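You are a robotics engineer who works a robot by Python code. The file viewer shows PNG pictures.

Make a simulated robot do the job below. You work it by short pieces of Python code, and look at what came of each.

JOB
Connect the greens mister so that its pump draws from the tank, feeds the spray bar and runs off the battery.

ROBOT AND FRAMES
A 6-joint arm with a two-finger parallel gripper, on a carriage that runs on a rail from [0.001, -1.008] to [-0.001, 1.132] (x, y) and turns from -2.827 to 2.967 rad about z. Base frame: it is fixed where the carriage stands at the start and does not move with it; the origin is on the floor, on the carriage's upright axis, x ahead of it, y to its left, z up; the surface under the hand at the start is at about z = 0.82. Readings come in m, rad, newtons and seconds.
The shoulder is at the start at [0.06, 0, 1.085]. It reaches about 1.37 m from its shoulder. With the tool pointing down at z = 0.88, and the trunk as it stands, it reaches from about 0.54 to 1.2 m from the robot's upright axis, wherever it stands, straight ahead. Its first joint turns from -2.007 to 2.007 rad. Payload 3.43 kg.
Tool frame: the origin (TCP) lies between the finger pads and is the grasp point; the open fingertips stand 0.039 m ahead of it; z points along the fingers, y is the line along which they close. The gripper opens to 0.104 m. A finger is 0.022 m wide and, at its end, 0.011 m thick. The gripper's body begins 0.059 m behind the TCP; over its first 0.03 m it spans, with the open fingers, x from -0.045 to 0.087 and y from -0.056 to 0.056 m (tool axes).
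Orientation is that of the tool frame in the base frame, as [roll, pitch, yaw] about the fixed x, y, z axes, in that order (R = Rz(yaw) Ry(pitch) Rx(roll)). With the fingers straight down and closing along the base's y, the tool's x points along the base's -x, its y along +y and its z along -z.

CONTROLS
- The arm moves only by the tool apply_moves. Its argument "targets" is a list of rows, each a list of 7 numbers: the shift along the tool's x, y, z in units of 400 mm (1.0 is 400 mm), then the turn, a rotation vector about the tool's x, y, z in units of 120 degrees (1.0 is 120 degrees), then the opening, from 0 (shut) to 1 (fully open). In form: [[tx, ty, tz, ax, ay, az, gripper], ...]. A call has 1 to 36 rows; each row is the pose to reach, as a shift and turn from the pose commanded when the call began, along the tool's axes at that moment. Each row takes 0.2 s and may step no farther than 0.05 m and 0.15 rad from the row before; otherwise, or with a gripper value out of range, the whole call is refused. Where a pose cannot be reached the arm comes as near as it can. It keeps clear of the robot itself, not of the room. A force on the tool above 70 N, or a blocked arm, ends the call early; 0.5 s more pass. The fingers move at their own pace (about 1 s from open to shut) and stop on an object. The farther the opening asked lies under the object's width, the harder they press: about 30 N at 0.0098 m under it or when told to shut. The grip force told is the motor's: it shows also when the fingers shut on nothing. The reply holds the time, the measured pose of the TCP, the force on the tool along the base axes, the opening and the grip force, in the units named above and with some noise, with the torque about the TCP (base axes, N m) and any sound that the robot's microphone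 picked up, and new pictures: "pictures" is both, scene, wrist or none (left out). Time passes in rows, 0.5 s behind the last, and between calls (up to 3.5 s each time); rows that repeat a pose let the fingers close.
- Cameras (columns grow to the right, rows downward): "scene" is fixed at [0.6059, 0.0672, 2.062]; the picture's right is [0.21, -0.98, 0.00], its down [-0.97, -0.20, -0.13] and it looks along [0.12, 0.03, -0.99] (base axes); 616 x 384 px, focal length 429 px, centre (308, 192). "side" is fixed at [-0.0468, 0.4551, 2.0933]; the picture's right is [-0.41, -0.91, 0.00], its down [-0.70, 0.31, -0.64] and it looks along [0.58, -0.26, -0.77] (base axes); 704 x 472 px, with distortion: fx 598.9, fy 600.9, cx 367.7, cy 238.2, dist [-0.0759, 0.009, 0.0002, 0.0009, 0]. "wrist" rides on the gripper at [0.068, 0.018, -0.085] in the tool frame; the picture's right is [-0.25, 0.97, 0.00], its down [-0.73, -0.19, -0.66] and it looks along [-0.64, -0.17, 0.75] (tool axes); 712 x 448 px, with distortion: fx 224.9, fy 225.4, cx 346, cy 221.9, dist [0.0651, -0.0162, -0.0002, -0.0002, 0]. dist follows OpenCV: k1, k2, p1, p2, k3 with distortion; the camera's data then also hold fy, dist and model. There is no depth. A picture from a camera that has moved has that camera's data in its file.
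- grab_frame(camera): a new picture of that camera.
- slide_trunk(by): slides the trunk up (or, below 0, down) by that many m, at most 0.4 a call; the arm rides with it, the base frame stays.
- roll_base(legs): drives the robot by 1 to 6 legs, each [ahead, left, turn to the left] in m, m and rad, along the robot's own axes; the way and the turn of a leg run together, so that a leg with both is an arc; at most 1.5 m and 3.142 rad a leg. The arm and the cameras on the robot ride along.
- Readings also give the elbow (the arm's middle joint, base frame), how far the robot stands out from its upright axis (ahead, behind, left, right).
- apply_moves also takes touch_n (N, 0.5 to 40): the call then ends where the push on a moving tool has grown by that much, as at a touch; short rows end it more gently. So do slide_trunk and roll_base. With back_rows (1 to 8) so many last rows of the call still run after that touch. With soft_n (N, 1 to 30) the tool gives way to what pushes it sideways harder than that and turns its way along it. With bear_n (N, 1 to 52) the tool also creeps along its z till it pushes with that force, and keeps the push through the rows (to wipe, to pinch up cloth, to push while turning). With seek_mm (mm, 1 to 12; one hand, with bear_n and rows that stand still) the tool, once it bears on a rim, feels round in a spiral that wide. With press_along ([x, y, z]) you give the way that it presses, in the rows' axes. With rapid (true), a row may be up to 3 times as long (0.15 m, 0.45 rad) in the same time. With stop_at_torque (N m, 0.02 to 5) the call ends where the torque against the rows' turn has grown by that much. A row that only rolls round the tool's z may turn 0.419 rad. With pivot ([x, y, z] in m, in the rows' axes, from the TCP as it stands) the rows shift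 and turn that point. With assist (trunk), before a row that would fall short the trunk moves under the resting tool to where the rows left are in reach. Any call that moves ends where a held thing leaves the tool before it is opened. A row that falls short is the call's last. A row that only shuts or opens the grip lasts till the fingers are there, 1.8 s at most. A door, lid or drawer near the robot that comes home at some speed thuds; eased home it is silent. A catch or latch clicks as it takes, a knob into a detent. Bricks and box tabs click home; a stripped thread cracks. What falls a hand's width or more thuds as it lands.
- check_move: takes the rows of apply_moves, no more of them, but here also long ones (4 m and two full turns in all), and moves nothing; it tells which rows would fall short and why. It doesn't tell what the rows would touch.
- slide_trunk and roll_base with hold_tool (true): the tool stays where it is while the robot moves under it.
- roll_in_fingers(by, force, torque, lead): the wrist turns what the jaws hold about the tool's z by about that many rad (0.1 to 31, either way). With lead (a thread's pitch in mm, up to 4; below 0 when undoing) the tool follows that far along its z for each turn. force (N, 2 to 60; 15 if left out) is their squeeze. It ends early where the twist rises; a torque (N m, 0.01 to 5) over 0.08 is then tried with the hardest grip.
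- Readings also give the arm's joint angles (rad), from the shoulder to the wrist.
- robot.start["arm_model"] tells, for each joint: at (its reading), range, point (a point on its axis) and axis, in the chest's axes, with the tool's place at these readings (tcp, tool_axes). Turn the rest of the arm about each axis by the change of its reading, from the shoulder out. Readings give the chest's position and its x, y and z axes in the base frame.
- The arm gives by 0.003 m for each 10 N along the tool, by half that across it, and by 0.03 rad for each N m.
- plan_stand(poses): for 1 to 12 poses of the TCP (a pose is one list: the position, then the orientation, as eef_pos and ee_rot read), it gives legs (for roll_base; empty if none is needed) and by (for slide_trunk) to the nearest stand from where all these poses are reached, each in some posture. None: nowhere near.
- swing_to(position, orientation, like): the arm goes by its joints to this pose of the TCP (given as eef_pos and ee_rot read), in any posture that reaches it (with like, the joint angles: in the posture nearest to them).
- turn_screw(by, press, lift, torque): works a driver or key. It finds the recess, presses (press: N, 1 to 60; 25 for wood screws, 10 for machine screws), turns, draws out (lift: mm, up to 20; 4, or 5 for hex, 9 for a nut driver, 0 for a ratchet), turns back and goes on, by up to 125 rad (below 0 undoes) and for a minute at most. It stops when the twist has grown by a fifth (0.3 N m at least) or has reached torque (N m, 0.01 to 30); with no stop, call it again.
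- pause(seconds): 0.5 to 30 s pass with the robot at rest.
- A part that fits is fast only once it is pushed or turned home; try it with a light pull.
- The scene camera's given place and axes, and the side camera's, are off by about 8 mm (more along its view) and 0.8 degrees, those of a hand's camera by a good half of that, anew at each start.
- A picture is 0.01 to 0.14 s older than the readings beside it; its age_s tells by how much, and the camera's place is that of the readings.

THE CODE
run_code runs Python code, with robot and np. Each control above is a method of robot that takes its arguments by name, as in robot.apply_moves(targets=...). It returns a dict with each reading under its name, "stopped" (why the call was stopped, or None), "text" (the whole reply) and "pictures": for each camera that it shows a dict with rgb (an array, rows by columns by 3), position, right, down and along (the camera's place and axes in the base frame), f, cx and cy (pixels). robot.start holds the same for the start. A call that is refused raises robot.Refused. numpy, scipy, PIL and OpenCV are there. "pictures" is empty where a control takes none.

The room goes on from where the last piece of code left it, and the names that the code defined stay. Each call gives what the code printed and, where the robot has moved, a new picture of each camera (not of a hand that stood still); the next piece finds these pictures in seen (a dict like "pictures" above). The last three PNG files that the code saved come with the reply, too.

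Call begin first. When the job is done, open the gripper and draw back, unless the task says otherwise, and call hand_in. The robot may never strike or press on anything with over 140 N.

Request:
begin()

```text
The code runs in /workdir/runs/start0.
clock: 0.0
eef_pos: [0.7984, -0.1346, 1.135]
ee_rot: [-3.14, 0.001, 3.141]
force: [0.3, 0.1, 0.5]
torque: [0.02, 0.01, -0.02]
finger_gap: 0.104
gripper_force: 0.0
joint angles: [0.18, 0.548, 0.0, 1.829, 0.0, 0.764, -0.18]
elbow: [0.4531, -0.0728, 1.6512]
trunk travel left (down, up): [-0.7, 0.29]
robot x, y, heading: [-0.0017, -0.0024, 0.001]
stands out: [0.865, 0.247, 1.362, 1.238]
chest position: [-0.0008, -0.0003, 1.086]
chest axes: [[1.0, 0.0, 0.0], [0.0, 1.0, 0.0], [0.0, 0.0, 1.0]]
at 0 s; pictures: scene, wrist, side
```

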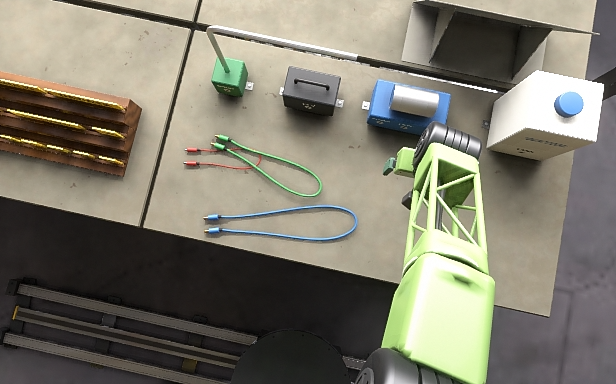

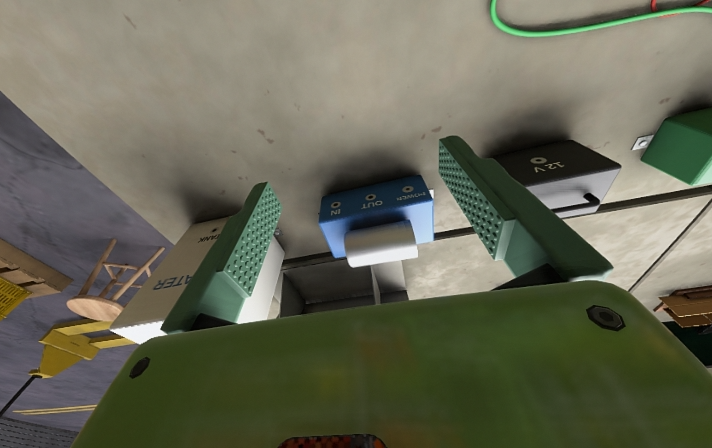

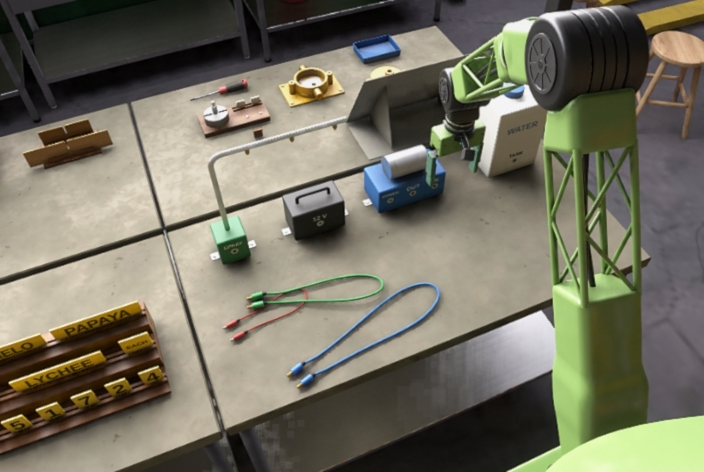

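```python
import cv2, json
from PIL import Image
st=robot.start
print(st.keys())
for k,v in st.items():
    if k not in('pictures','text'): print(k,v)
for k,p in st['pictures'].items():
    print(k,{a:b for a,b in p.items() if a!='rgb'})
def crop(p,box,s,name):
    im=p['rgb'] if isinstance(p,dict) else p
    x0,y0,x1,y1=box
    c=cv2.resize(np.ascontiguousarray(im[y0:y1,x0:x1]),None,fx=s,fy=s,interpolation=cv2.INTER_CUBIC)
    Image.fromarray(c).save(name)
crop(st['pictures']['scene'],(170,10,616,260),3,'a.png')
crop(st['pictures']['side'],(190,80,570,400),3.5,'b.png')
```

```text
dict_keys(['stopped', 'text', 'clock', 'eef_pos', 'ee_rot', 'force', 'torque', 'finger_gap', 'gripper_force', 'joint angles', 'elbow', 'trunk travel left (down, up)', 'robot x, y, heading', 'stands out', 'chest position', 'chest axes', 'pictures', 'arm_model'])
stopped None
clock 0.0
eef_pos [0.7984, -0.1346, 1.135]
ee_rot [-3.14, 0.001, 3.141]
force [0.3, 0.1, 0.5]
torque [0.02, 0.01, -0.02]
finger_gap 0.104
gripper_force 0.0
joint angles [0.18, 0.548, 0.0, 1.829, 0.0, 0.764, -0.18]
elbow [0.4531, -0.0728, 1.6512]
trunk travel left (down, up) [-0.7, 0.29]
robot x, y, heading [-0.0017, -0.0024, 0.001]
stands out [0.865, 0.247, 1.362, 1.238]
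chest position [-0.0008, -0.0003, 1.086]
chest axes [[1.0, 0.0, 0.0], [0.0, 1.0, 0.0], [0.0, 0.0, 1.0]]
arm_model {'at': [0.18029, 0.54856, 0.0, 1.82858, -0.00017, 0.76445, -0.18029], 'range': [[-1.95477, 1.95477], [-0.31416, 2.70526], [0.0, 0.0], [0.03491, 2.56563], [-2.86234, 2.86234], [-2.00713, 2.00713], [-3.00197, 3.00197]], 'point': [[0.06, 0.0, -0.1], [0.06, 0.0, 0.0], [0.1662, -0.0194, 0.1766], [0.4529, -0.0716, 0.5646], [0.5861, -0.0959, 0.4905], [0.7991, -0.1348, 0.2647], [0.7991, -0.1348, 0.1947]], 'axis': [[0.0, 0.0, -1.0], [0.1794, 0.9838, 0.0], [0.0, 0.0, 0.0], [0.1794, 0.9838, 0.0], [0.681, -0.1242, -0.7217], [0.1793, 0.9838, -0.0001], [0.0, -0.0001, -1.0]], 'slides': [False, False, False, False, False, False, False], 'tcp': [0.7991, -0.1348, 0.0502], 'tool_axes': [[-1.0, 0.0, 0.0], [0.0, 1.0, -0.0001], [0.0, -0.0001, -1.0]]}
scene {'position': array([0.6059, 0.0672, 2.062 ]), 'right': array([ 0.2061, -0.9785,  0.    ]), 'down': array([-0.9705, -0.2044, -0.1277]), 'along': array([ 0.1249,  0.0263, -0.9918]), 'f': 429.3, 'cx': 308.0, 'cy': 192.0, 'age_s': 0.024}
wrist {'position': array([ 0.7305, -0.1162,  1.2209]), 'right': array([0.2529, 0.9675, 0.    ]), 'down': array([ 0.7295, -0.1907,  0.6569]), 'along': array([ 0.6355, -0.166 , -0.754 ]), 'f': 224.9, 'cx': 346.0, 'cy': 221.9, 'fy': 225.4, 'dist': array([ 0.0651, -0.0162, -0.0002, -0.0002,  0.    ]), 'model': 'radial', 'age_s': 0.016}
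side {'position': array([-0.0468,  0.4551,  2.0933]), 'right': array([-0.4082, -0.9129,  0.    ]), 'down': array([-0.7043,  0.3149, -0.6363]), 'along': array([ 0.5808, -0.2597, -0.7715]), 'f': 598.9, 'cx': 367.7, 'cy': 238.2, 'fy': 600.9, 'dist': array([-0.0759,  0.009 ,  0.0002,  0.0009,  0.    ]), 'model': 'radial', 'age_s': 0.046}
at 0 s; pictures: a.png, b.png
```

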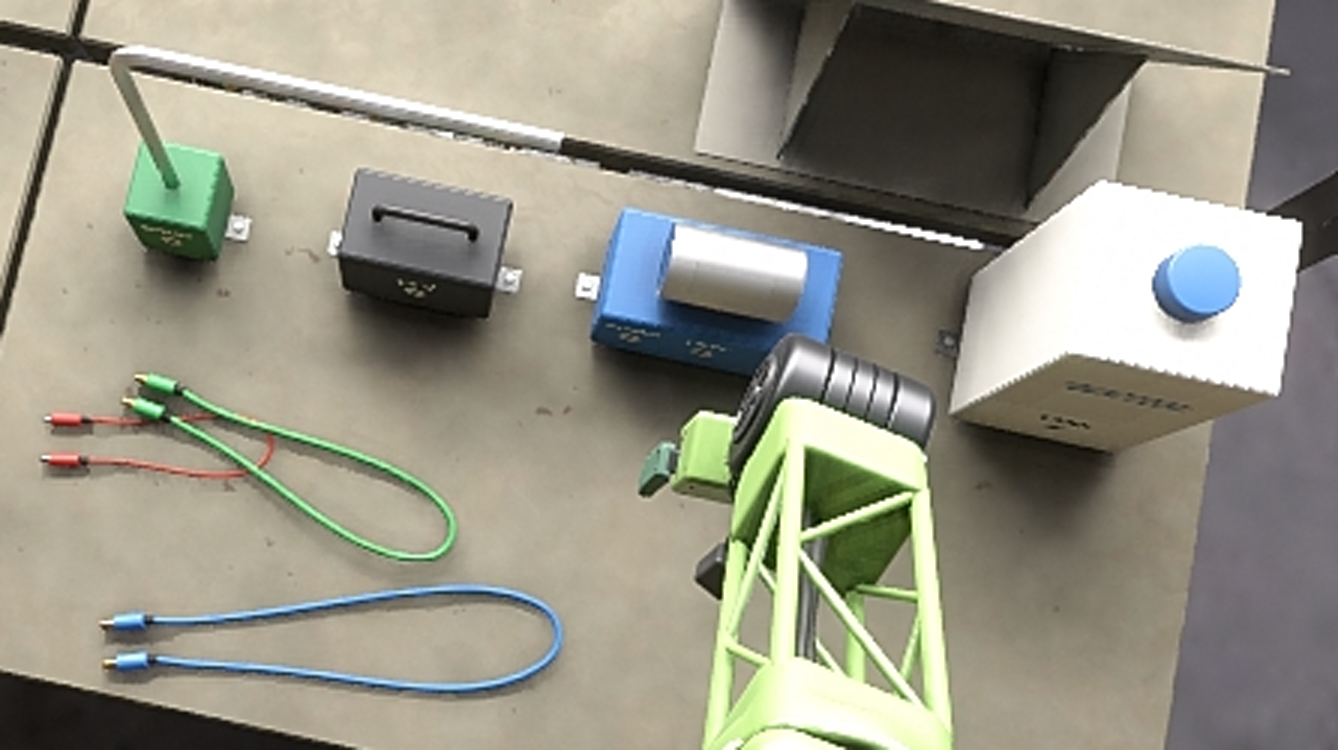

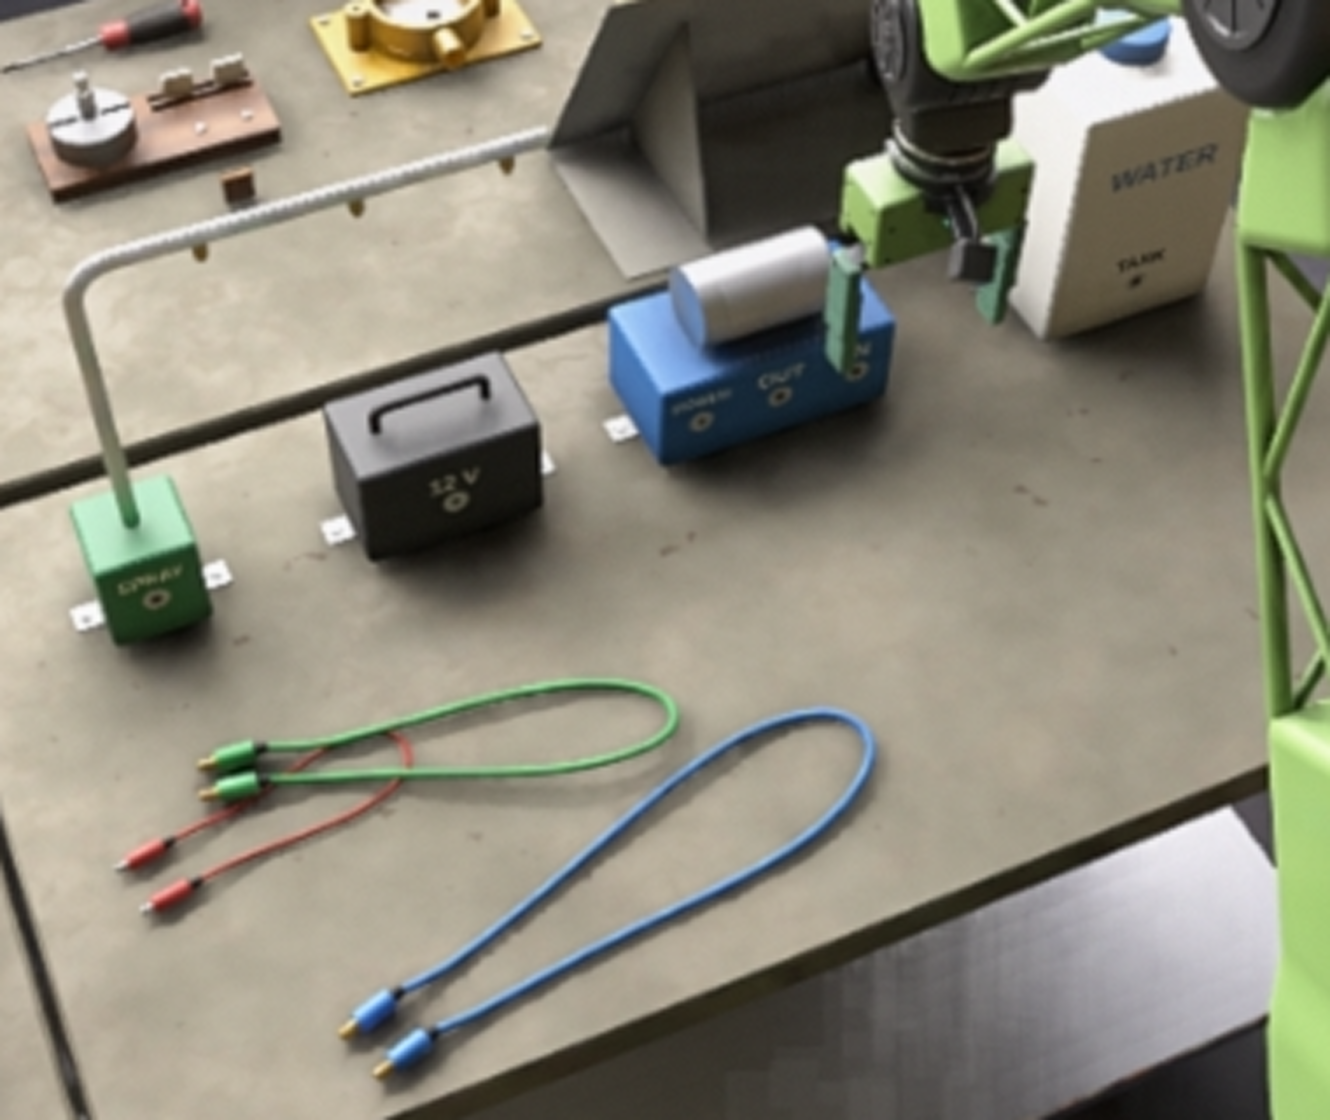

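```python
from scipy.spatial.transform import Rotation as Rot
from scipy.optimize import least_squares
np.set_printoptions(precision=4,suppress=True,linewidth=150)
def Kd(p):
    K=np.array([[p['f'],0,p['cx']],[0,p.get('fy',p['f']),p['cy']],[0,0,1.]])
    return K,np.array(p.get('dist',np.zeros(5)),float)
def Rc(p):
    M=np.array([p['right'],p['down'],p['along']],float).T
    U,S,Vt=np.linalg.svd(M); return U@Vt
def ray(p,uv):
    K,d=Kd(p)
    n=cv2.undistortPointsIter(np.array([[uv]],float),K,d,None,None,(3,50,1e-9))[0,0]
    v=Rc(p)@np.array([n[0],n[1],1]); return np.array(p['position'],float),v/np.linalg.norm(v)
def onz(p,uv,z):
    o,v=ray(p,uv); return o+v*(z-o[2])/v[2]
def proj(p,X):
    K,d=Kd(p); X=np.atleast_2d(np.array(X,float))
    c=(X-np.array(p['position']))@Rc(p)
    return cv2.projectPoints(c,np.zeros(3),np.zeros(3),K,d)[0][:,0]
def tri(obs):
    A=np.zeros((3,3));b=np.zeros(3)
    for p,uv in obs:
        o,v=ray(p,uv);M=np.eye(3)-np.outer(v,v);A+=M;b+=M@o
    X=np.linalg.solve(A,b)
    return X,[np.round(proj(p,X)[0]-uv,1) for p,uv in obs]
S0=st['pictures']['scene'];D0=st['pictures']['side'];W0=st['pictures']['wrist']
a=lambda u,v:(170+(u+.5)/3-.5,10+(v+.5)/3-.5)
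b=lambda u,v:(190+(u+.5)/3.5-.5,80+(v+.5)/3.5-.5)
pts={'spray':(a(172,242),b(156,599)),'bat':(a(415,292),b(456,501)),'pow':(a(630,337),b(701,421)),'out':(a(701,351),b(780,397)),'tank':(a(1054,427),b(1136,281)),
'g1':(a(163,384),b(237,755)),'g2':(a(148,409),b(238,786)),'r1':(a(66,420),b(147,853)),'r2':(a(64,460),b(172,896)),'b1':(a(130,622),b(376,1010)),'b2':(a(132,661),b(408,1048))}
for k,(u,v) in pts.items(): print(k,*tri([(S0,u),(D0,v)]))
def plen(ps):
    P=np.array([onz(S0,a(*q),0.825) for q in ps]);return np.linalg.norm(np.diff(P,axis=0),axis=1).sum()
print('green',plen([(180,390),(230,420),(330,447),(410,477),(445,505),(453,535),(440,553),(410,557),(360,540),(290,495),(230,452),(165,415)]))
print('blue',plen([(148,622),(250,617),(350,602),(450,589),(510,594),(550,615),(559,640),(545,665),(500,684),(440,689),(300,672),(150,660)]))
print('red',plen([(84,420),(150,420),(220,415),(260,425),(272,445),(262,467),(225,474),(150,466),(84,460)]))
print(robot.start['text'])
```

```text
spray [0.9966 0.3848 0.8561] [array([2.1, 2.3]), array([-3.1, -1.1])]
bat [0.9963 0.1426 0.8542] [array([2.3, 2.4]), array([-3.4, -0.9])]
pow [ 0.9965 -0.0701  0.8512] [array([2.4, 2.3]), array([-3.3, -0.6])]
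out [ 0.9977 -0.1415  0.8476] [array([2.7, 2.5]), array([-3.7, -0.5])]
tank [ 0.9962 -0.489   0.8441] [array([2.9, 2.1]), array([-3.3,  0.2])]
g1 [0.8649 0.3696 0.8158] [array([2.4, 2.5]), array([-3.8, -1.2])]
g2 [0.8367 0.3774 0.8188] [array([2.5, 2.5]), array([-3.9, -1.2])]
r1 [0.8094 0.454  0.818 ] [array([2.5, 2.5]), array([-3.9, -1.3])]
r2 [0.7707 0.4476 0.8141] [array([2.5, 2.5]), array([-4. , -1.2])]
b1 [0.6289 0.3466 0.8145] [array([2.5, 2.5]), array([-4.2, -1. ])]
b2 [0.593  0.3363 0.8154] [array([2.4, 2.3]), array([-4. , -0.9])]
green 0.6489950953685479
blue 0.8301786178614129
red 0.3966569141674291
clock: 0.0
eef_pos: [0.7984, -0.1346, 1.135]
ee_rot: [-3.14, 0.001, 3.141]
force: [0.3, 0.1, 0.5]
torque: [0.02, 0.01, -0.02]
finger_gap: 0.104
gripper_force: 0.0
joint angles: [0.18, 0.548, 0.0, 1.829, 0.0, 0.764, -0.18]
elbow: [0.4531, -0.0728, 1.6512]
trunk travel left (down, up): [-0.7, 0.29]
robot x, y, heading: [-0.0017, -0.0024, 0.001]
stands out: [0.865, 0.247, 1.362, 1.238]
chest position: [-0.0008, -0.0003, 1.086]
chest axes: [[1.0, 0.0, 0.0], [0.0, 1.0, 0.0], [0.0, 0.0, 1.0]]
at 0 s; pictures: none, as the robot has not moved
```

```python
R0=np.diag([-1.,1,-1])
def RR(yaw=0,tilt=0,roll=0):
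    return Rot.from_euler('z',yaw,degrees=True).as_matrix()@Rot.from_euler('x',roll,degrees=True).as_matrix()@Rot.from_euler('y',-tilt,degrees=True).as_matrix()@R0
class S: pass
def pose(r): return np.array(r['eef_pos'],float),Rot.from_euler('xyz',r['ee_rot']).as_matrix()
S.p,S.R=pose(st); S.R=R0.copy(); S.g=1.0; S.r=st
def brief(r):
    p,R=pose(r)
    snd=[l for l in r['text'].split('\n') if 'sound' in l.lower() or 'hear' in l.lower()]
    print('t',r['clock'],'p',p,'dp',np.round((p-S.p)*1000,1),'dR',np.round(Rot.from_matrix(R@S.R.T).as_rotvec(degrees=True),2),'F',r['force'],'T',r['torque'],'gap',r['finger_gap'],'gf',r['gripper_force'],'stop',r['stopped'],snd)
def rows_for(way,step,astep,g):
    rows=[];p0,Ra=S.p,S.R
    for p1,Rb in way:
        p1=np.array(p1,float)
        rv=Rot.from_matrix(Ra.T@Rb).as_rotvec()
        n=max(1,int(np.ceil(max(np.linalg.norm(p1-p0)/step,np.linalg.norm(rv)/astep))))
        for i in range(1,n+1):
            rows.append((p0+(p1-p0)*i/n,Ra@Rot.from_rotvec(rv*i/n).as_matrix()))
        p0,Ra=p1,Rb
    return rows
def enc(ps,g):
    return [list(map(float,list(S.R.T@(p-S.p)/0.4)+list(Rot.from_matrix(S.R.T@R).as_rotvec()/np.radians(120))+[g])) for p,R in ps]
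def path(way,g=None,step=0.03,astep=0.1,hold=0,pics='none',quiet=False,**kw):
    if g is None: g=S.g
    ps=rows_for(way,step,astep,g); ps+= [ps[-1]]*hold
    while ps:
        ch=ps[:30];ps=ps[30:]
        r=robot.apply_moves(targets=enc(ch,g),pictures=pics if not ps else 'none',**kw)
        S.g=g;S.r=r
        if r['stopped']:
            S.p,S.R=pose(r); print('STOPPED:',r['stopped']); break
        S.p,S.R=ch[-1]
    if not quiet: brief(r)
    return r
def go(p=None,R=None,**kw):
    return path([(S.p if p is None else p,S.R if R is None else R)],**kw)
def chk(p,R):
    r=robot.check_move(targets=enc([(np.array(p,float),R)],S.g)); print(r['text'])
shots=[]
def snap(name=None):
    rr=robot.pause(seconds=0.5)
    r=robot.grab_frame(camera='wrist'); p=dict(r['pictures']['wrist'])
    p['tp'],p['tR']=pose(r if 'eef_pos' in r else rr); p['name']=name
    shots.append(p); 
    if name: Image.fromarray(cv2.resize(p['rgb'],None,fx=2,fy=2,interpolation=cv2.INTER_CUBIC)).save(name)
    return p
go([0.88,-0.14,0.95],RR(0,30))
p=snap('a.png'); print({k:v for k,v in p.items() if k!='rgb'})
print(S.r['text'])
```

```text
t 3.6 p [ 0.8839 -0.1383  0.9511] dp [3.9 1.7 1.1] dR [-0.13  0.09  0.02] F [0.0, 0.2, 0.0] T [-0.01, 0.01, -0.04] gap 0.104 gf 0.2 stop None []
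{'position': array([ 0.7813, -0.1207,  0.9919]), 'right': array([0.2196, 0.9676, 0.1245]), 'down': array([ 0.3026, -0.1889,  0.9342]), 'along': array([ 0.9275, -0.1675, -0.3342]), 'f': 224.9, 'cx': 346.0, 'cy': 221.9, 'fy': 225.4, 'dist': array([ 0.0651, -0.0162, -0.0002, -0.0002,  0.    ]), 'model': 'radial', 'age_s': 0.031, 'tp': array([ 0.8836, -0.1385,  0.9514]), 'tR': array([[-0.8668,  0.0009,  0.4986],
       [ 0.0005,  1.    , -0.0009],
       [-0.4986, -0.0005, -0.8668]]), 'name': 'a.png'}
clock: 3.6
eef_pos: [0.8839, -0.1383, 0.9511]
ee_rot: [-3.139, 0.522, -3.14]
force: [0.0, 0.2, 0.0]
torque: [-0.01, 0.01, -0.04]
finger_gap: 0.104
gripper_force: 0.2
joint angles: [0.19, 0.773, 0.0, 1.988, 2.534, 0.162, -2.705]
elbow: [0.5665, -0.0934, 1.5458]
joints allow a turn about the tool's z of: [5.76, -0.349]
trunk travel left (down, up): [-0.7, 0.29]
robot x, y, heading: [-0.0017, -0.0024, 0.001]
stands out: [0.913, 0.247, 1.362, 1.238]
chest position: [-0.0006, -0.0002, 1.086]
chest axes: [[1.0, 0.0, -0.0002], [0.0, 1.0, -0.0001], [0.0002, 0.0001, 1.0]]
at 4 s; pictures: scene, wrist, side, a.png
```

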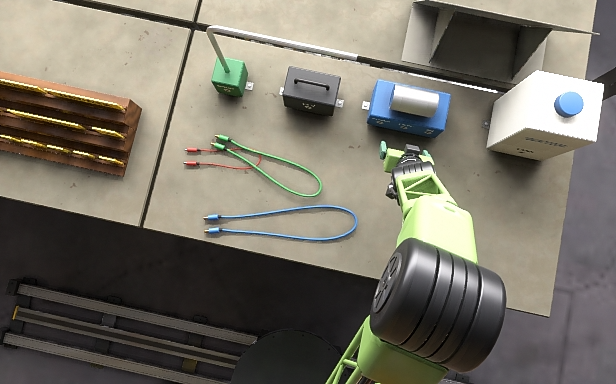

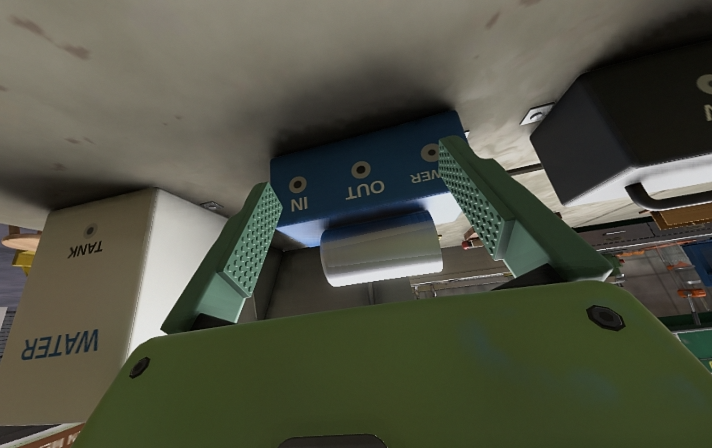

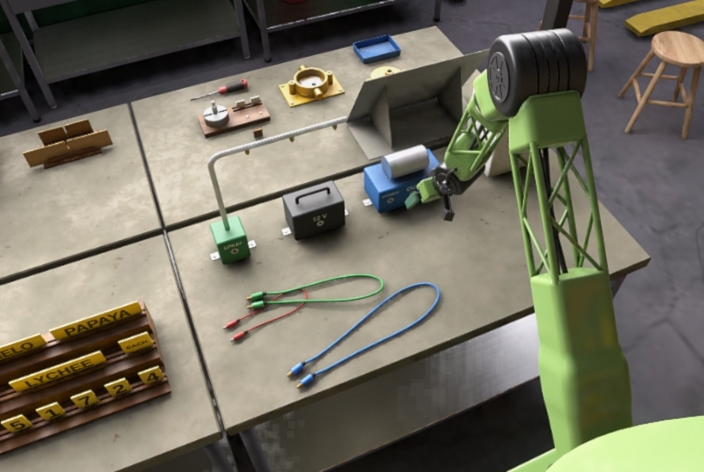

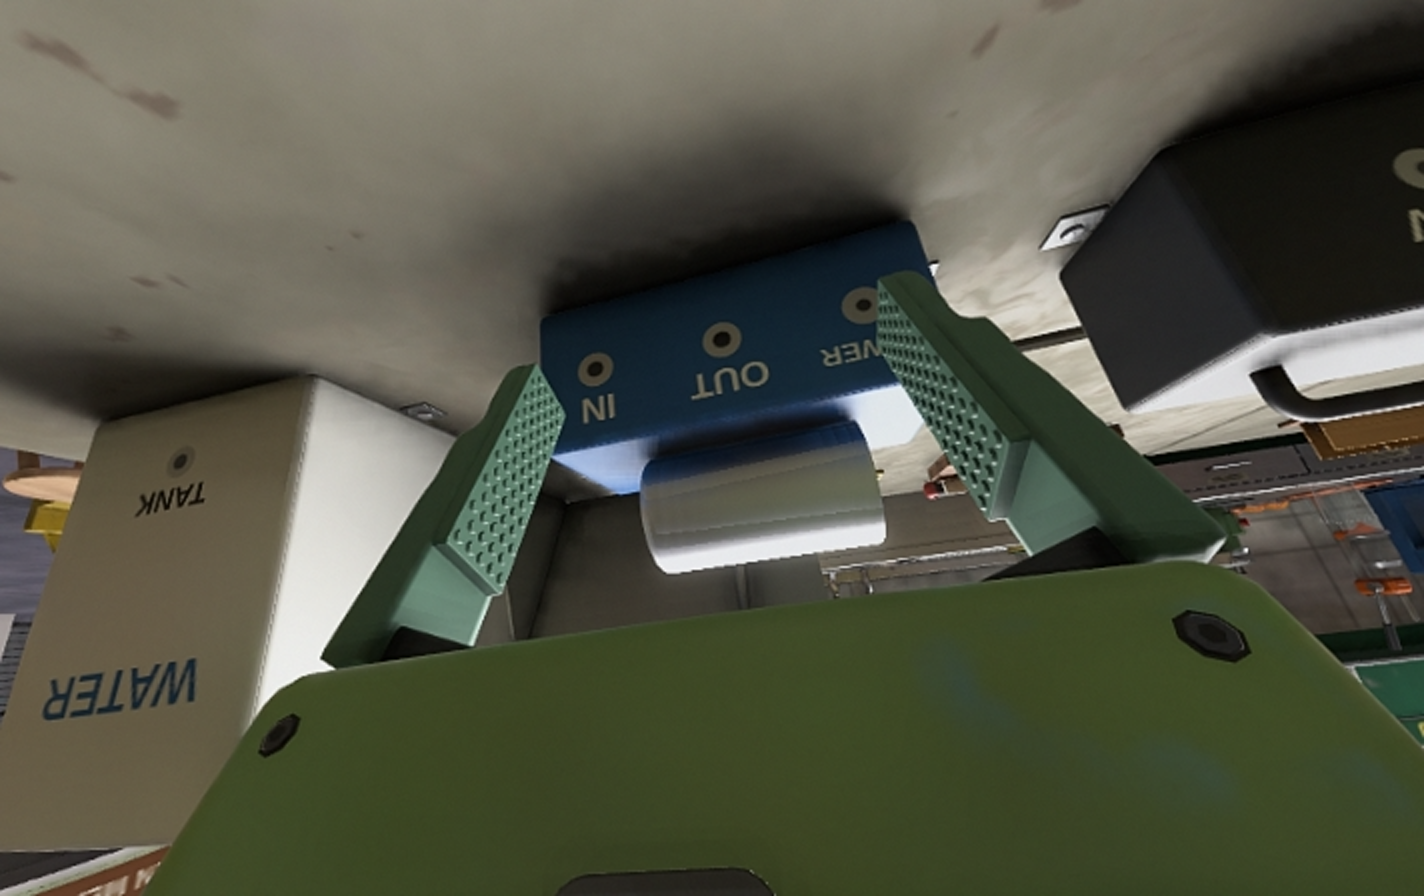

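```python
r=go([0.80,-0.135,1.135],RR(0,0),step=0.02)
print(r['joint angles'])
```

```text
t 7.9 p [ 0.8021 -0.1353  1.1329] dp [ 2.1 -0.3 -2.1] dR [0.15 0.06 0.03] F [0.5, -0.2, -0.4] T [0.02, -0.02, -0.03] gap 0.104 gf 0.0 stop None []
[0.182, 0.553, 0.0, 1.824, 0.002, 0.766, -0.183]
at 8 s; pictures: scene, wrist, side
```

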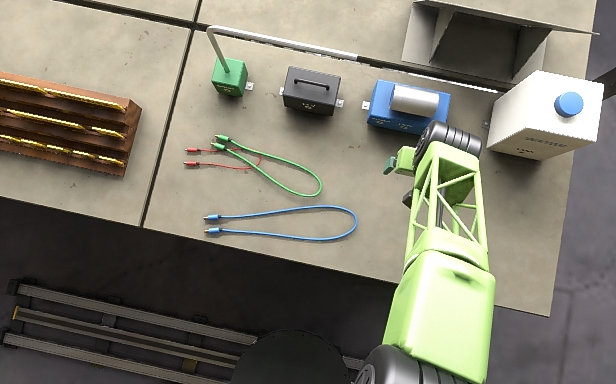

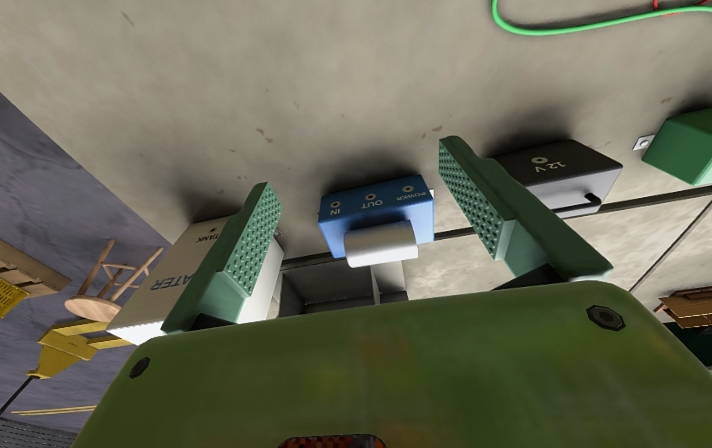

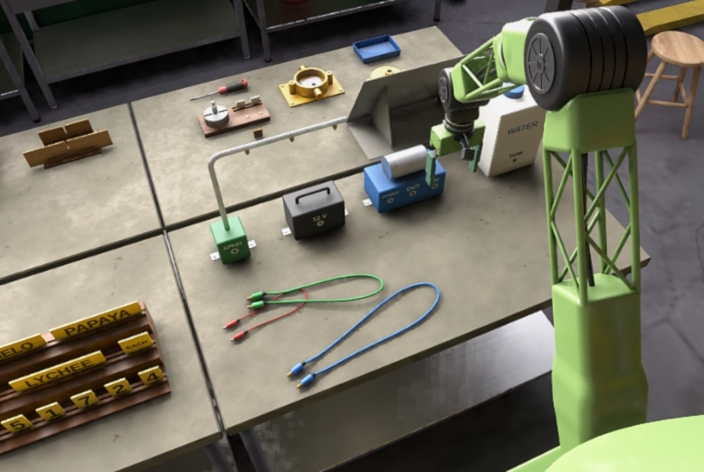

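```python
r=robot.slide_trunk(by=-0.4,hold_tool=True); print(r['text']); 
S.p,_=pose(r)
r=go([0.88,-0.14,0.97],RR(0,28),step=0.025); print(r['joint angles'])
for i in range(3): brief(robot.pause(seconds=0.5))
```

```text
clock: 14.3
eef_pos: [0.8015, -0.1349, 1.135]
ee_rot: [3.139, -0.001, -3.141]
force: [0.5, -1.2, -0.2]
torque: [-0.04, 0.02, -0.03]
finger_gap: 0.104
gripper_force: 0.1
joint angles: [0.182, 0.37, 0.0, 1.223, 0.0, 1.55, -0.183]
elbow: [0.3485, -0.0526, 1.312]
trunk travel left (down, up): [-0.3, 0.69]
robot x, y, heading: [-0.0017, -0.0024, 0.001]
stands out: [0.847, 0.247, 1.362, 1.238]
chest position: [-0.0007, 0.0003, 0.6861]
chest axes: [[1.0, 0.0, 0.0001], [0.0, 1.0, 0.0], [-0.0001, 0.0, 1.0]]
t 16.3 p [ 0.8804 -0.1414  0.971 ] dp [ 0.4 -1.4  1. ] dR [ 0.03 -0.25  0.34] F [0.1, -0.3, -0.1] T [0.01, -0.01, -0.01] gap 0.104 gf 0.0 stop None []
[0.195, 0.375, 0.0, 1.632, 0.15, 0.656, -0.295]
t 16.8 p [ 0.8804 -0.1413  0.9707] dp [ 0.4 -1.3  0.7] dR [-0.08 -0.19  0.16] F [-0.6, -0.4, 0.0] T [0.01, -0.02, 0.02] gap 0.104 gf 0.1 stop None []
t 17.3 p [ 0.8803 -0.1413  0.9707] dp [ 0.3 -1.3  0.7] dR [-0.08 -0.19  0.16] F [-0.5, 0.3, 0.0] T [0.0, 0.02, 0.02] gap 0.104 gf 0.0 stop None []
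t 17.8 p [ 0.8803 -0.1413  0.9707] dp [ 0.3 -1.3  0.7] dR [-0.08 -0.19  0.16] F [0.1, -1.5, 0.1] T [0.01, 0.0, 0.02] gap 0.104 gf 0.0 stop None []
at 18 s; pictures: scene, wrist, side
```

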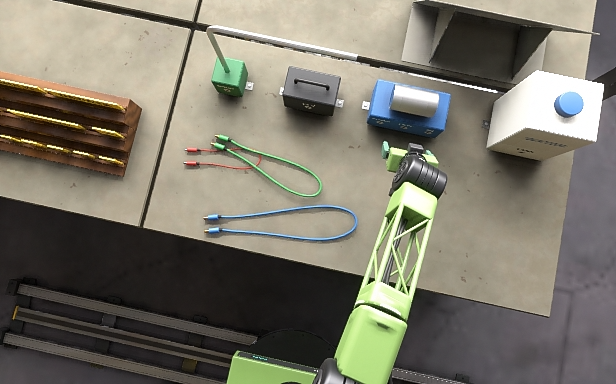

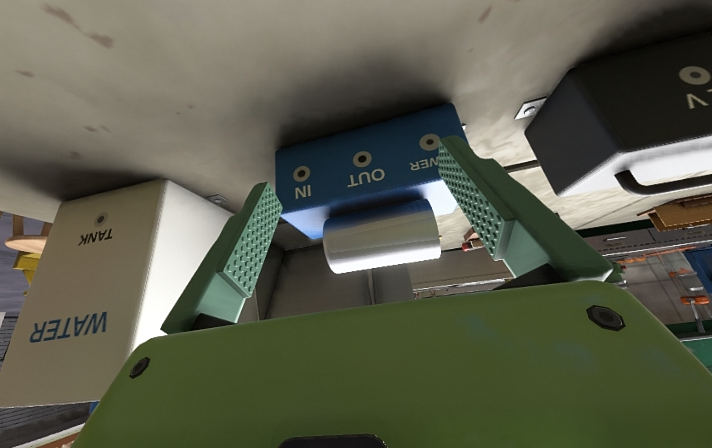

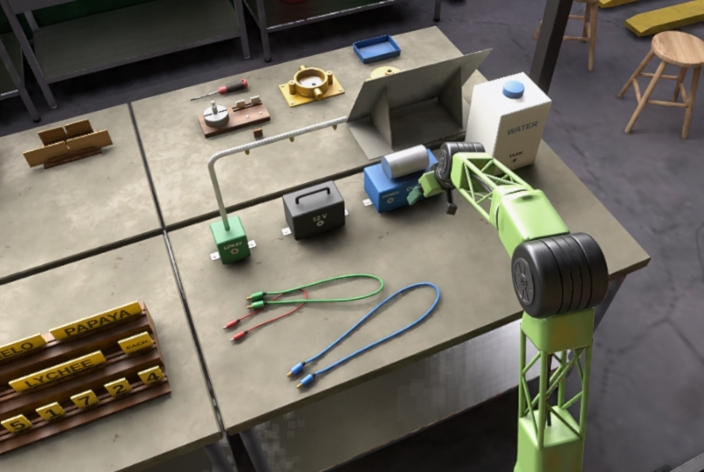

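```python
snap()
V=[((0.92,-0.14,0.91),(0,28,0)),((0.88,-0.20,0.92),(35,20,0)),((0.88,-0.08,0.92),(-35,20,0)),((0.88,-0.14,0.92),(0,0,0)),((0.86,-0.14,0.96),(0,20,20)),((0.86,-0.14,0.96),(0,20,-20)),
((0.88,-0.35,0.93),(-10,28,0)),((0.92,-0.49,0.91),(0,28,0)),((0.85,-0.42,0.95),(-20,15,0)),((0.88,0.04,0.95),(0,25,0)),((0.92,0.14,0.91),(0,28,0)),((0.88,0.26,0.93),(0,25,0)),((0.92,0.385,0.91),(0,28,0))]
for p_,a_ in V:
    r=go(p_,RR(*a_),step=0.035)
    if r['stopped']: break
    snap(); print(r['joint angles'])
def sheet(ims,name,nc=2):
    ims=list(ims)
    while len(ims)%nc: ims.append(np.zeros_like(ims[0]))
    Image.fromarray(np.vstack([np.hstack(ims[i:i+nc]) for i in range(0,len(ims),nc)])).save(name)
sheet([s['rgb'][:300] for s in shots[1:9]],'a.png'); sheet([s['rgb'][:300] for s in shots[9:]],'b.png')
```

```text
t 19.4 p [ 0.9198 -0.1406  0.9099] dp [-0.2 -0.6 -0.1] dR [-0.08 -0.19  0.16] F [0.4, -0.1, 0.4] T [-0.02, 0.02, -0.03] gap 0.104 gf 0.1 stop None []
[0.182, 0.461, 0.0, 1.623, 0.157, 0.578, -0.297]
t 20.4 p [ 0.9154 -0.1488  0.9102] dp [35.4 51.2 -9.8] dR [  2.01  -6.67 -30.  ] F [-0.2, 0.3, -0.2] T [-0.02, 0.02, 0.01] gap 0.104 gf 0.2 stop None []
[0.204, 0.463, 0.0, 1.614, 0.215, 0.623, -0.438]
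STOPPED: stopped in row 9: the force on the tool passed its limit at 74 N (the readings are from after the stop); the commanded pose is now the measured one
t 23.3 p [ 0.9297 -0.0971  0.9124] dp [0. 0. 0.] dR [0. 0. 0.] F [-4.4, 2.0, -1.1] T [-0.04, 0.16, 0.27] gap 0.0937 gf 0.0 stop stopped in row 9: the force on the tool passed its limit at 74 N (the readings are from after the stop); the commanded pose is now the measured one []
Traceback (most recent call last):
  File "code6", line 13, in <module>
    sheet([s['rgb'][:300] for s in shots[1:9]],'a.png'); sheet([s['rgb'][:300] for s in shots[9:]],'b.png')
                                                         ~~~~~^^^^^^^^^^^^^^^^^^^^^^^^^^^^^^^^^^^^^^^^^^^^^
  File "code6", line 12, in sheet
    Image.fromarray(np.vstack([np.hstack(ims[i:i+nc]) for i in range(0,len(ims),nc)])).save(name)
                    ~~~~~~~~~^^^^^^^^^^^^^^^^^^^^^^^^^^^^^^^^^^^^^^^^^^^^^^^^^^^^^^^^
ValueError: need at least one array to concatenate
at 23 s; hardest force stop 74 N; pictures: scene, wrist, side, a.png
```

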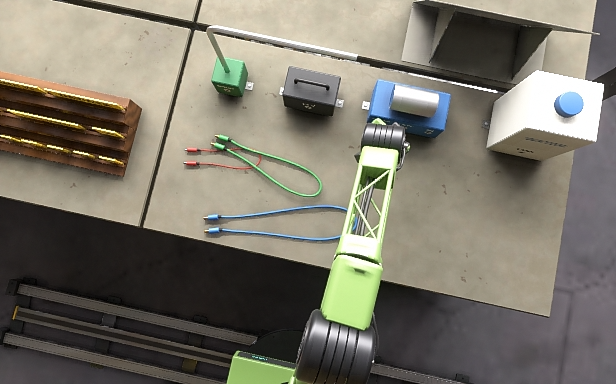

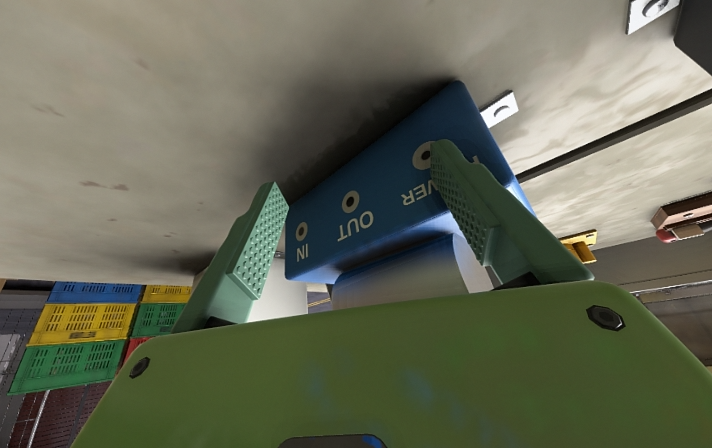

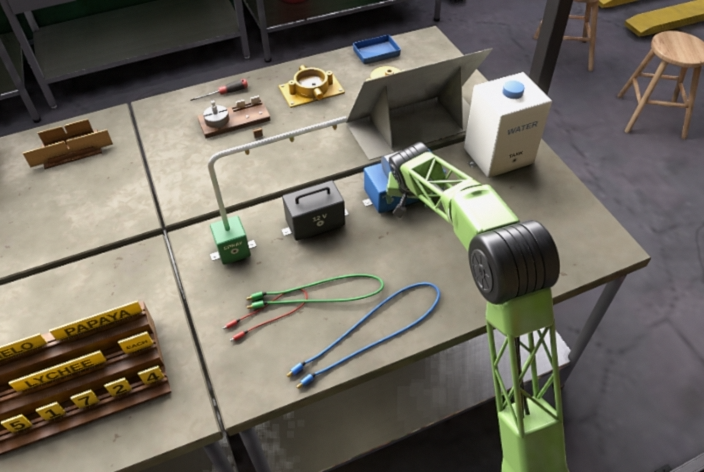

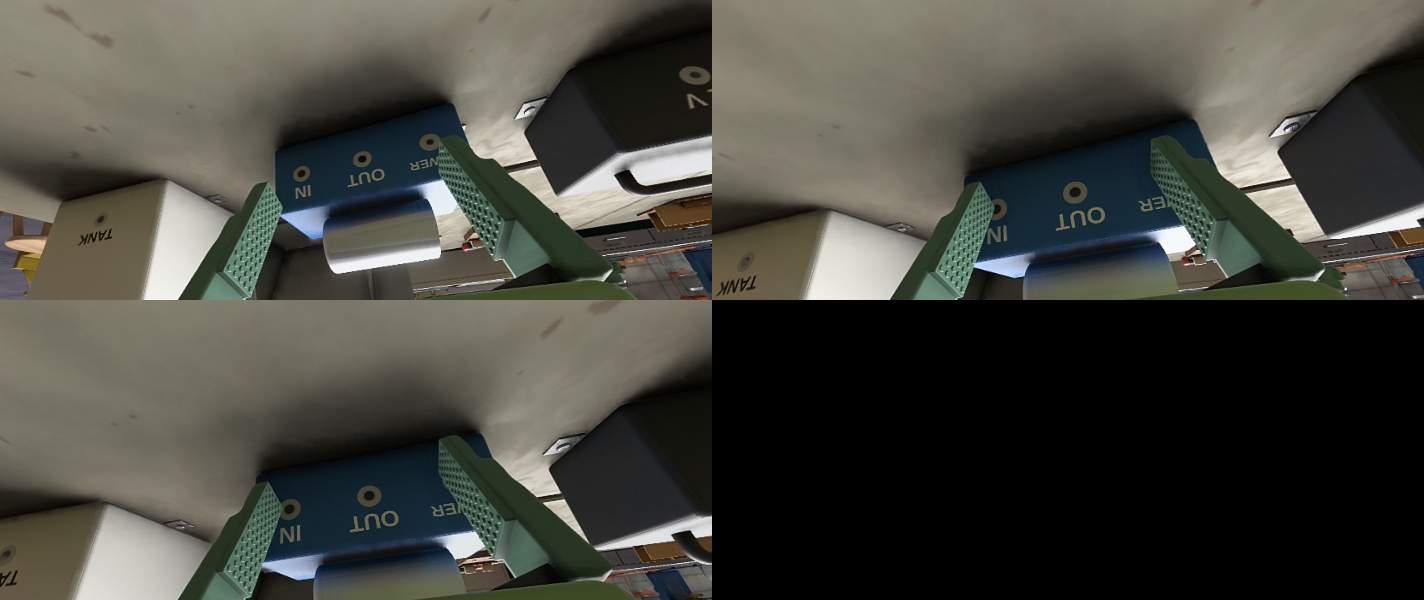

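```python
print(S.r['text'])
class Off(Exception): pass
def path(way,g=None,step=0.03,astep=0.1,hold=0,pics='none',quiet=False,check=True,tol=0.006,**kw):
    if g is None: g=S.g
    ps=rows_for(way,step,astep,g); ps+= [ps[-1]]*hold
    while ps:
        ch=ps[:30];ps=ps[30:]
        rows=enc(ch,g)
        r=robot.apply_moves(targets=rows,pictures=pics if not ps else 'none',**kw)
        S.g=g;S.r=r
        pm,Rm=pose(r)
        if r['stopped']:
            S.p,S.R=pm,Rm; print('STOPPED:',r['stopped'])
            if 'touch_n' in kw or 'bear_n' in kw: break
            raise Off(r['text'])
        S.p,S.R=ch[-1]
        if np.linalg.norm(pm-S.p)>tol or Rot.from_matrix(Rm@S.R.T).magnitude()>0.05:
            brief(r); S.p,S.R=pm,Rm; raise Off(r['text'])
    if not quiet: brief(r)
    return r
r=go(S.p+[-0.06,0,0.02],step=0.015); print(r['text'])
chk((0.85,-0.14,0.95),RR(0,28))
```

```text
clock: 23.3
eef_pos: [0.9297, -0.0971, 0.9124]
ee_rot: [3.122, 0.405, 2.605]
force: [-4.4, 2.0, -1.1]
torque: [-0.04, 0.16, 0.27]
finger_gap: 0.0937
gripper_force: 0.0
joint angles: [0.072, 0.49, 0.0, 1.543, -0.237, 0.75, 0.606]
elbow: [0.4233, -0.0235, 1.2765]
joints allow a turn about the tool's z of: [2.269, -3.491]
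trunk travel left (down, up): [-0.302, 0.688]
robot x, y, heading: [-0.0018, -0.0024, 0.001]
stands out: [0.98, 0.247, 1.362, 1.239]
chest position: [-0.0009, 0.0003, 0.686]
chest axes: [[1.0, -0.0008, 0.0002], [0.0008, 1.0, 0.0], [-0.0002, 0.0, 1.0]]
stops so far: 1, the hardest at 74 N
stopped in row 9: the force on the tool passed its limit at 74 N (the readings are from after the stop); the commanded pose is now the measured one
t 24.8 p [ 0.8705 -0.0993  0.932 ] dp [ 0.8 -2.2 -0.4] dR [ 0.17 -0.44 -0.59] F [0.3, 1.5, 0.4] T [0.0, 0.0, 0.02] gap 0.1037 gf 0.0 stop None []
clock: 24.8
eef_pos: [0.8705, -0.0993, 0.932]
ee_rot: [3.115, 0.41, 2.592]
force: [0.3, 1.5, 0.4]
torque: [0.0, 0.0, 0.02]
finger_gap: 0.1037
gripper_force: 0.0
joint angles: [0.079, 0.398, 0.0, 1.667, -0.246, 0.71, 0.621]
elbow: [0.3699, -0.0265, 1.3053]
joints allow a turn about the tool's z of: [2.269, -3.491]
trunk travel left (down, up): [-0.302, 0.688]
robot x, y, heading: [-0.0018, -0.0027, -0.001]
stands out: [0.925, 0.247, 1.362, 1.238]
chest position: [-0.0007, -0.0, 0.6861]
chest axes: [[1.0, -0.002, -0.0001], [0.002, 1.0, 0.0], [0.0001, 0.0, 1.0]]
stops so far: 1, the hardest at 74 N
every row is in reach
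at 25 s; pictures: scene, wrist, side
```

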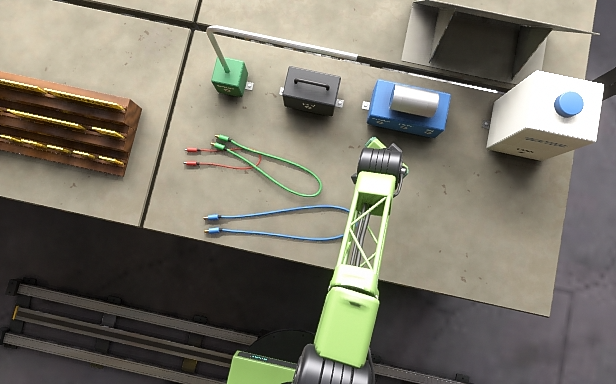

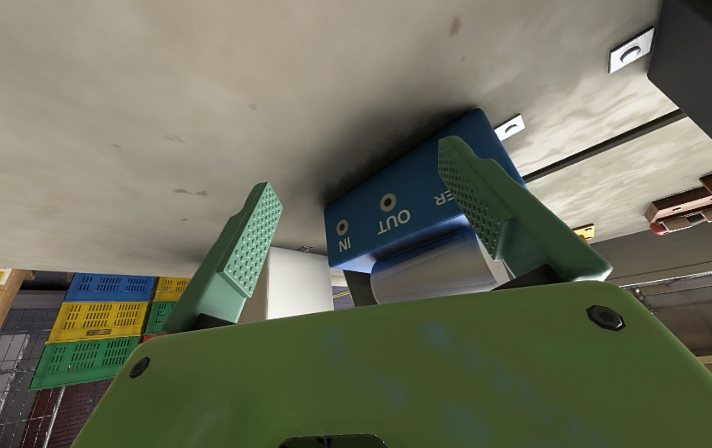

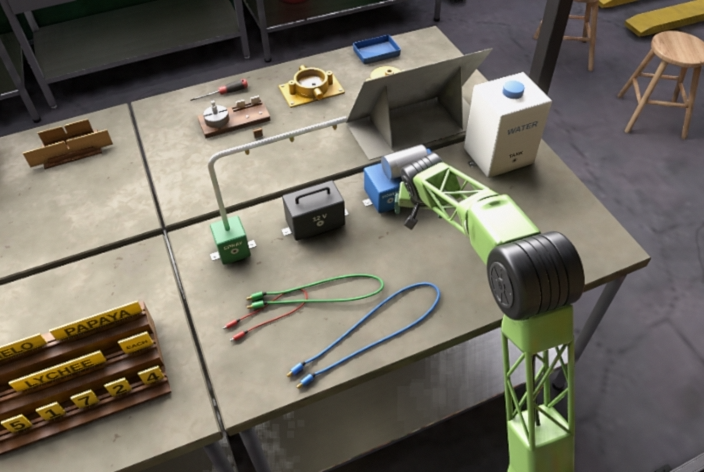

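```python
snap()
r=go((0.85,-0.14,0.95),RR(0,28),step=0.02)
print(robot.check_move(targets=enc(rows_for([((0.83,-0.20,0.95),RR(35,20))],0.035,0.1,1),1.0))['text'])
r=go((0.83,-0.20,0.95),RR(35,20),step=0.035); print(r['text'])
```

```text
t 27.0 p [ 0.8503 -0.1427  0.9493] dp [ 0.3 -2.7 -0.7] dR [-0.03 -0.48 -0.68] F [-0.2, -0.6, -0.7] T [-0.04, -0.02, -0.03] gap 0.1037 gf 0.0 stop None []
would fall short: row 1, 2, 3, 4, 5, 6, 7 (row 1: the arm would meet the robot's body; short by 0.007 m and 0.07 rad; the last pose is in reach with the trunk moved by 0.25 m; with assist the robot looks for a place from which the rows are in reach)
t 27.4 p [ 0.8499 -0.1423  0.949 ] dp [19.9 57.7 -1. ] dR [  2.42  -7.77 -34.2 ] F [0.5, -1.1, -0.1] T [0.01, -0.03, -0.02] gap 0.1037 gf 0.1 stop None []
Traceback (most recent call last):
  File "code8", line 5, in <module>
    r=go((0.83,-0.20,0.95),RR(35,20),step=0.035); print(r['text'])
  File "code3", line 38, in go
    return path([(S.p if p is None else p,S.R if R is None else R)],**kw)
  File "code7", line 19, in path
    brief(r); S.p,S.R=pm,Rm; raise Off(r['text'])
                             ^^^^^^^^^^^^^^^^^^^^
Off: clock: 27.4
eef_pos: [0.8499, -0.1423, 0.949]
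ee_rot: [-3.14, 0.489, -3.128]
force: [0.5, -1.1, -0.1]
torque: [0.01, -0.03, -0.02]
finger_gap: 0.1037
gripper_force: 0.1
joint angles: [0.204, 0.347, 0.0, 1.728, 0.18, 0.593, -0.344]
elbow: [0.3334, -0.0564, 1.3186]
out of reach, approached as far as the arm can: row 1 (row 1: the arm would meet the robot's body; short by 0.007 m and 0.07 rad)
joints allow a turn about the tool's z of: [3.316, -2.618]
trunk travel left (down, up): [-0.302, 0.688]
robot x, y, heading: [-0.0018, -0.0027, -0.001]
stands out: [0.879, 0.247, 1.362, 1.238]
chest position: [-0.0008, -0.0, 0.6861]
chest axes: [[1.0, -0.002, 0.0], [0.002, 1.0, 0.0], [0.0, 0.0, 1.0]]
stops so far: 1, the hardest at 74 N
at 27 s; pictures: scene, wrist, side
```

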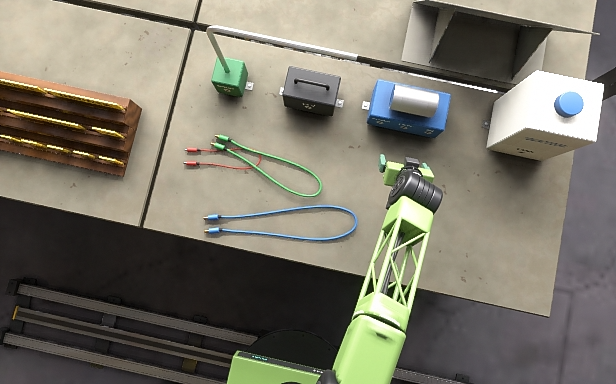

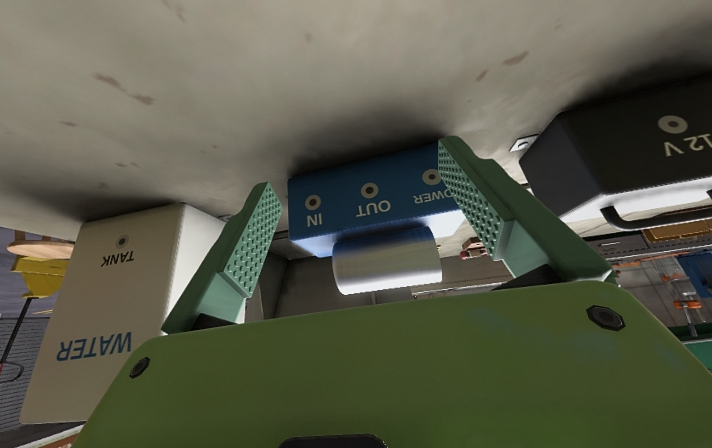

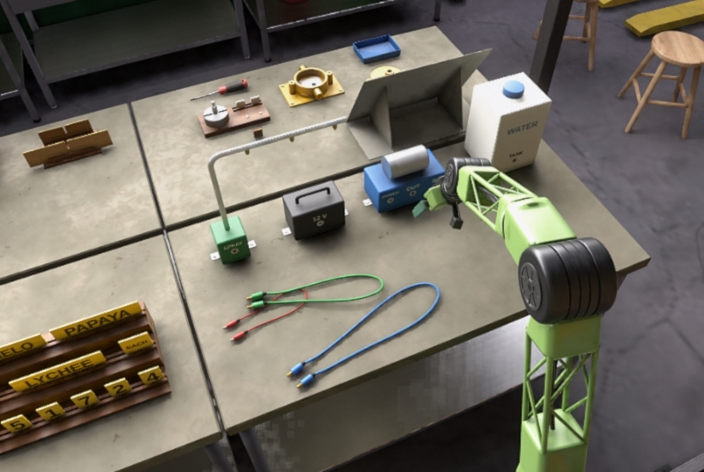

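```python
def chk(p,R):
    r=robot.check_move(targets=enc([(np.array(p,float),R)],S.g)); return r['text']
for p_,a_ in [((0.95,-0.21,0.89),(0,28)),((0.95,-0.49,0.89),(0,28)),((0.95,-0.14,0.89),(0,28)),((0.95,0.14,0.89),(0,28)),((0.95,0.385,0.89),(0,28)),((0.86,0.35,0.86),(75,28)),((0.62,0.33,0.86),(90,28)),((0.7,0.0,0.86),(90,28)),((0.7,0.6,0.9),(90,28))]:
    print(p_,a_,chk(p_,RR(*a_)))
r=robot.grab_frame(camera='scene'); crop(r['pictures']['scene'],(150,250,500,384),4,'a.png')
```

```text
(0.95, -0.21, 0.89) (0, 28) would fall short: row 1 (row 1: the arm would meet the robot's body; short by 0.132 m and 0.0 rad; the last pose is in reach with the trunk moved by 0.25 m; with assist the robot looks for a place from which the rows are in reach)
(0.95, -0.49, 0.89) (0, 28) would fall short: row 1 (row 1: the arm would meet the robot's body; short by 0.366 m and 0.017 rad; no clear posture reaches the last pose from here; with assist the robot looks for a place from which the rows are in reach)
(0.95, -0.14, 0.89) (0, 28) every row is in reach
(0.95, 0.14, 0.89) (0, 28) every row is in reach
(0.95, 0.385, 0.89) (0, 28) would fall short: row 1 (row 1: the arm would meet the robot's body; short by 0.234 m and 0.0 rad; no clear posture reaches the last pose from here; with assist the robot looks for a place from which the rows are in reach)
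(0.86, 0.35, 0.86) (75, 28) would fall short: row 1 (row 1: the arm would meet the robot's body; short by 0.116 m and 0.314 rad; the last pose is in reach with the trunk moved by 0.25 m; with assist the robot looks for a place from which the rows are in reach)
(0.62, 0.33, 0.86) (90, 28) would fall short: row 1 (row 1: the arm would meet the robot's body; short by 0.136 m and 0.384 rad; no clear posture reaches the last pose from here; with assist the robot looks for a place from which the rows are in reach)
(0.7, 0.0, 0.86) (90, 28) would fall short: row 1 (row 1: the arm would meet the robot's body; short by 0.222 m and 1.536 rad; another posture of the arm reaches the last pose; with assist the robot looks for a place from which the rows are in reach)
(0.7, 0.6, 0.9) (90, 28) would fall short: row 1 (row 1: the arm would meet the robot's body; short by 0.41 m and 0.838 rad; no clear posture reaches the last pose from here; with assist the robot looks for a place from which the rows are in reach)
at 27 s; pictures: scene, wrist, side, a.png
```

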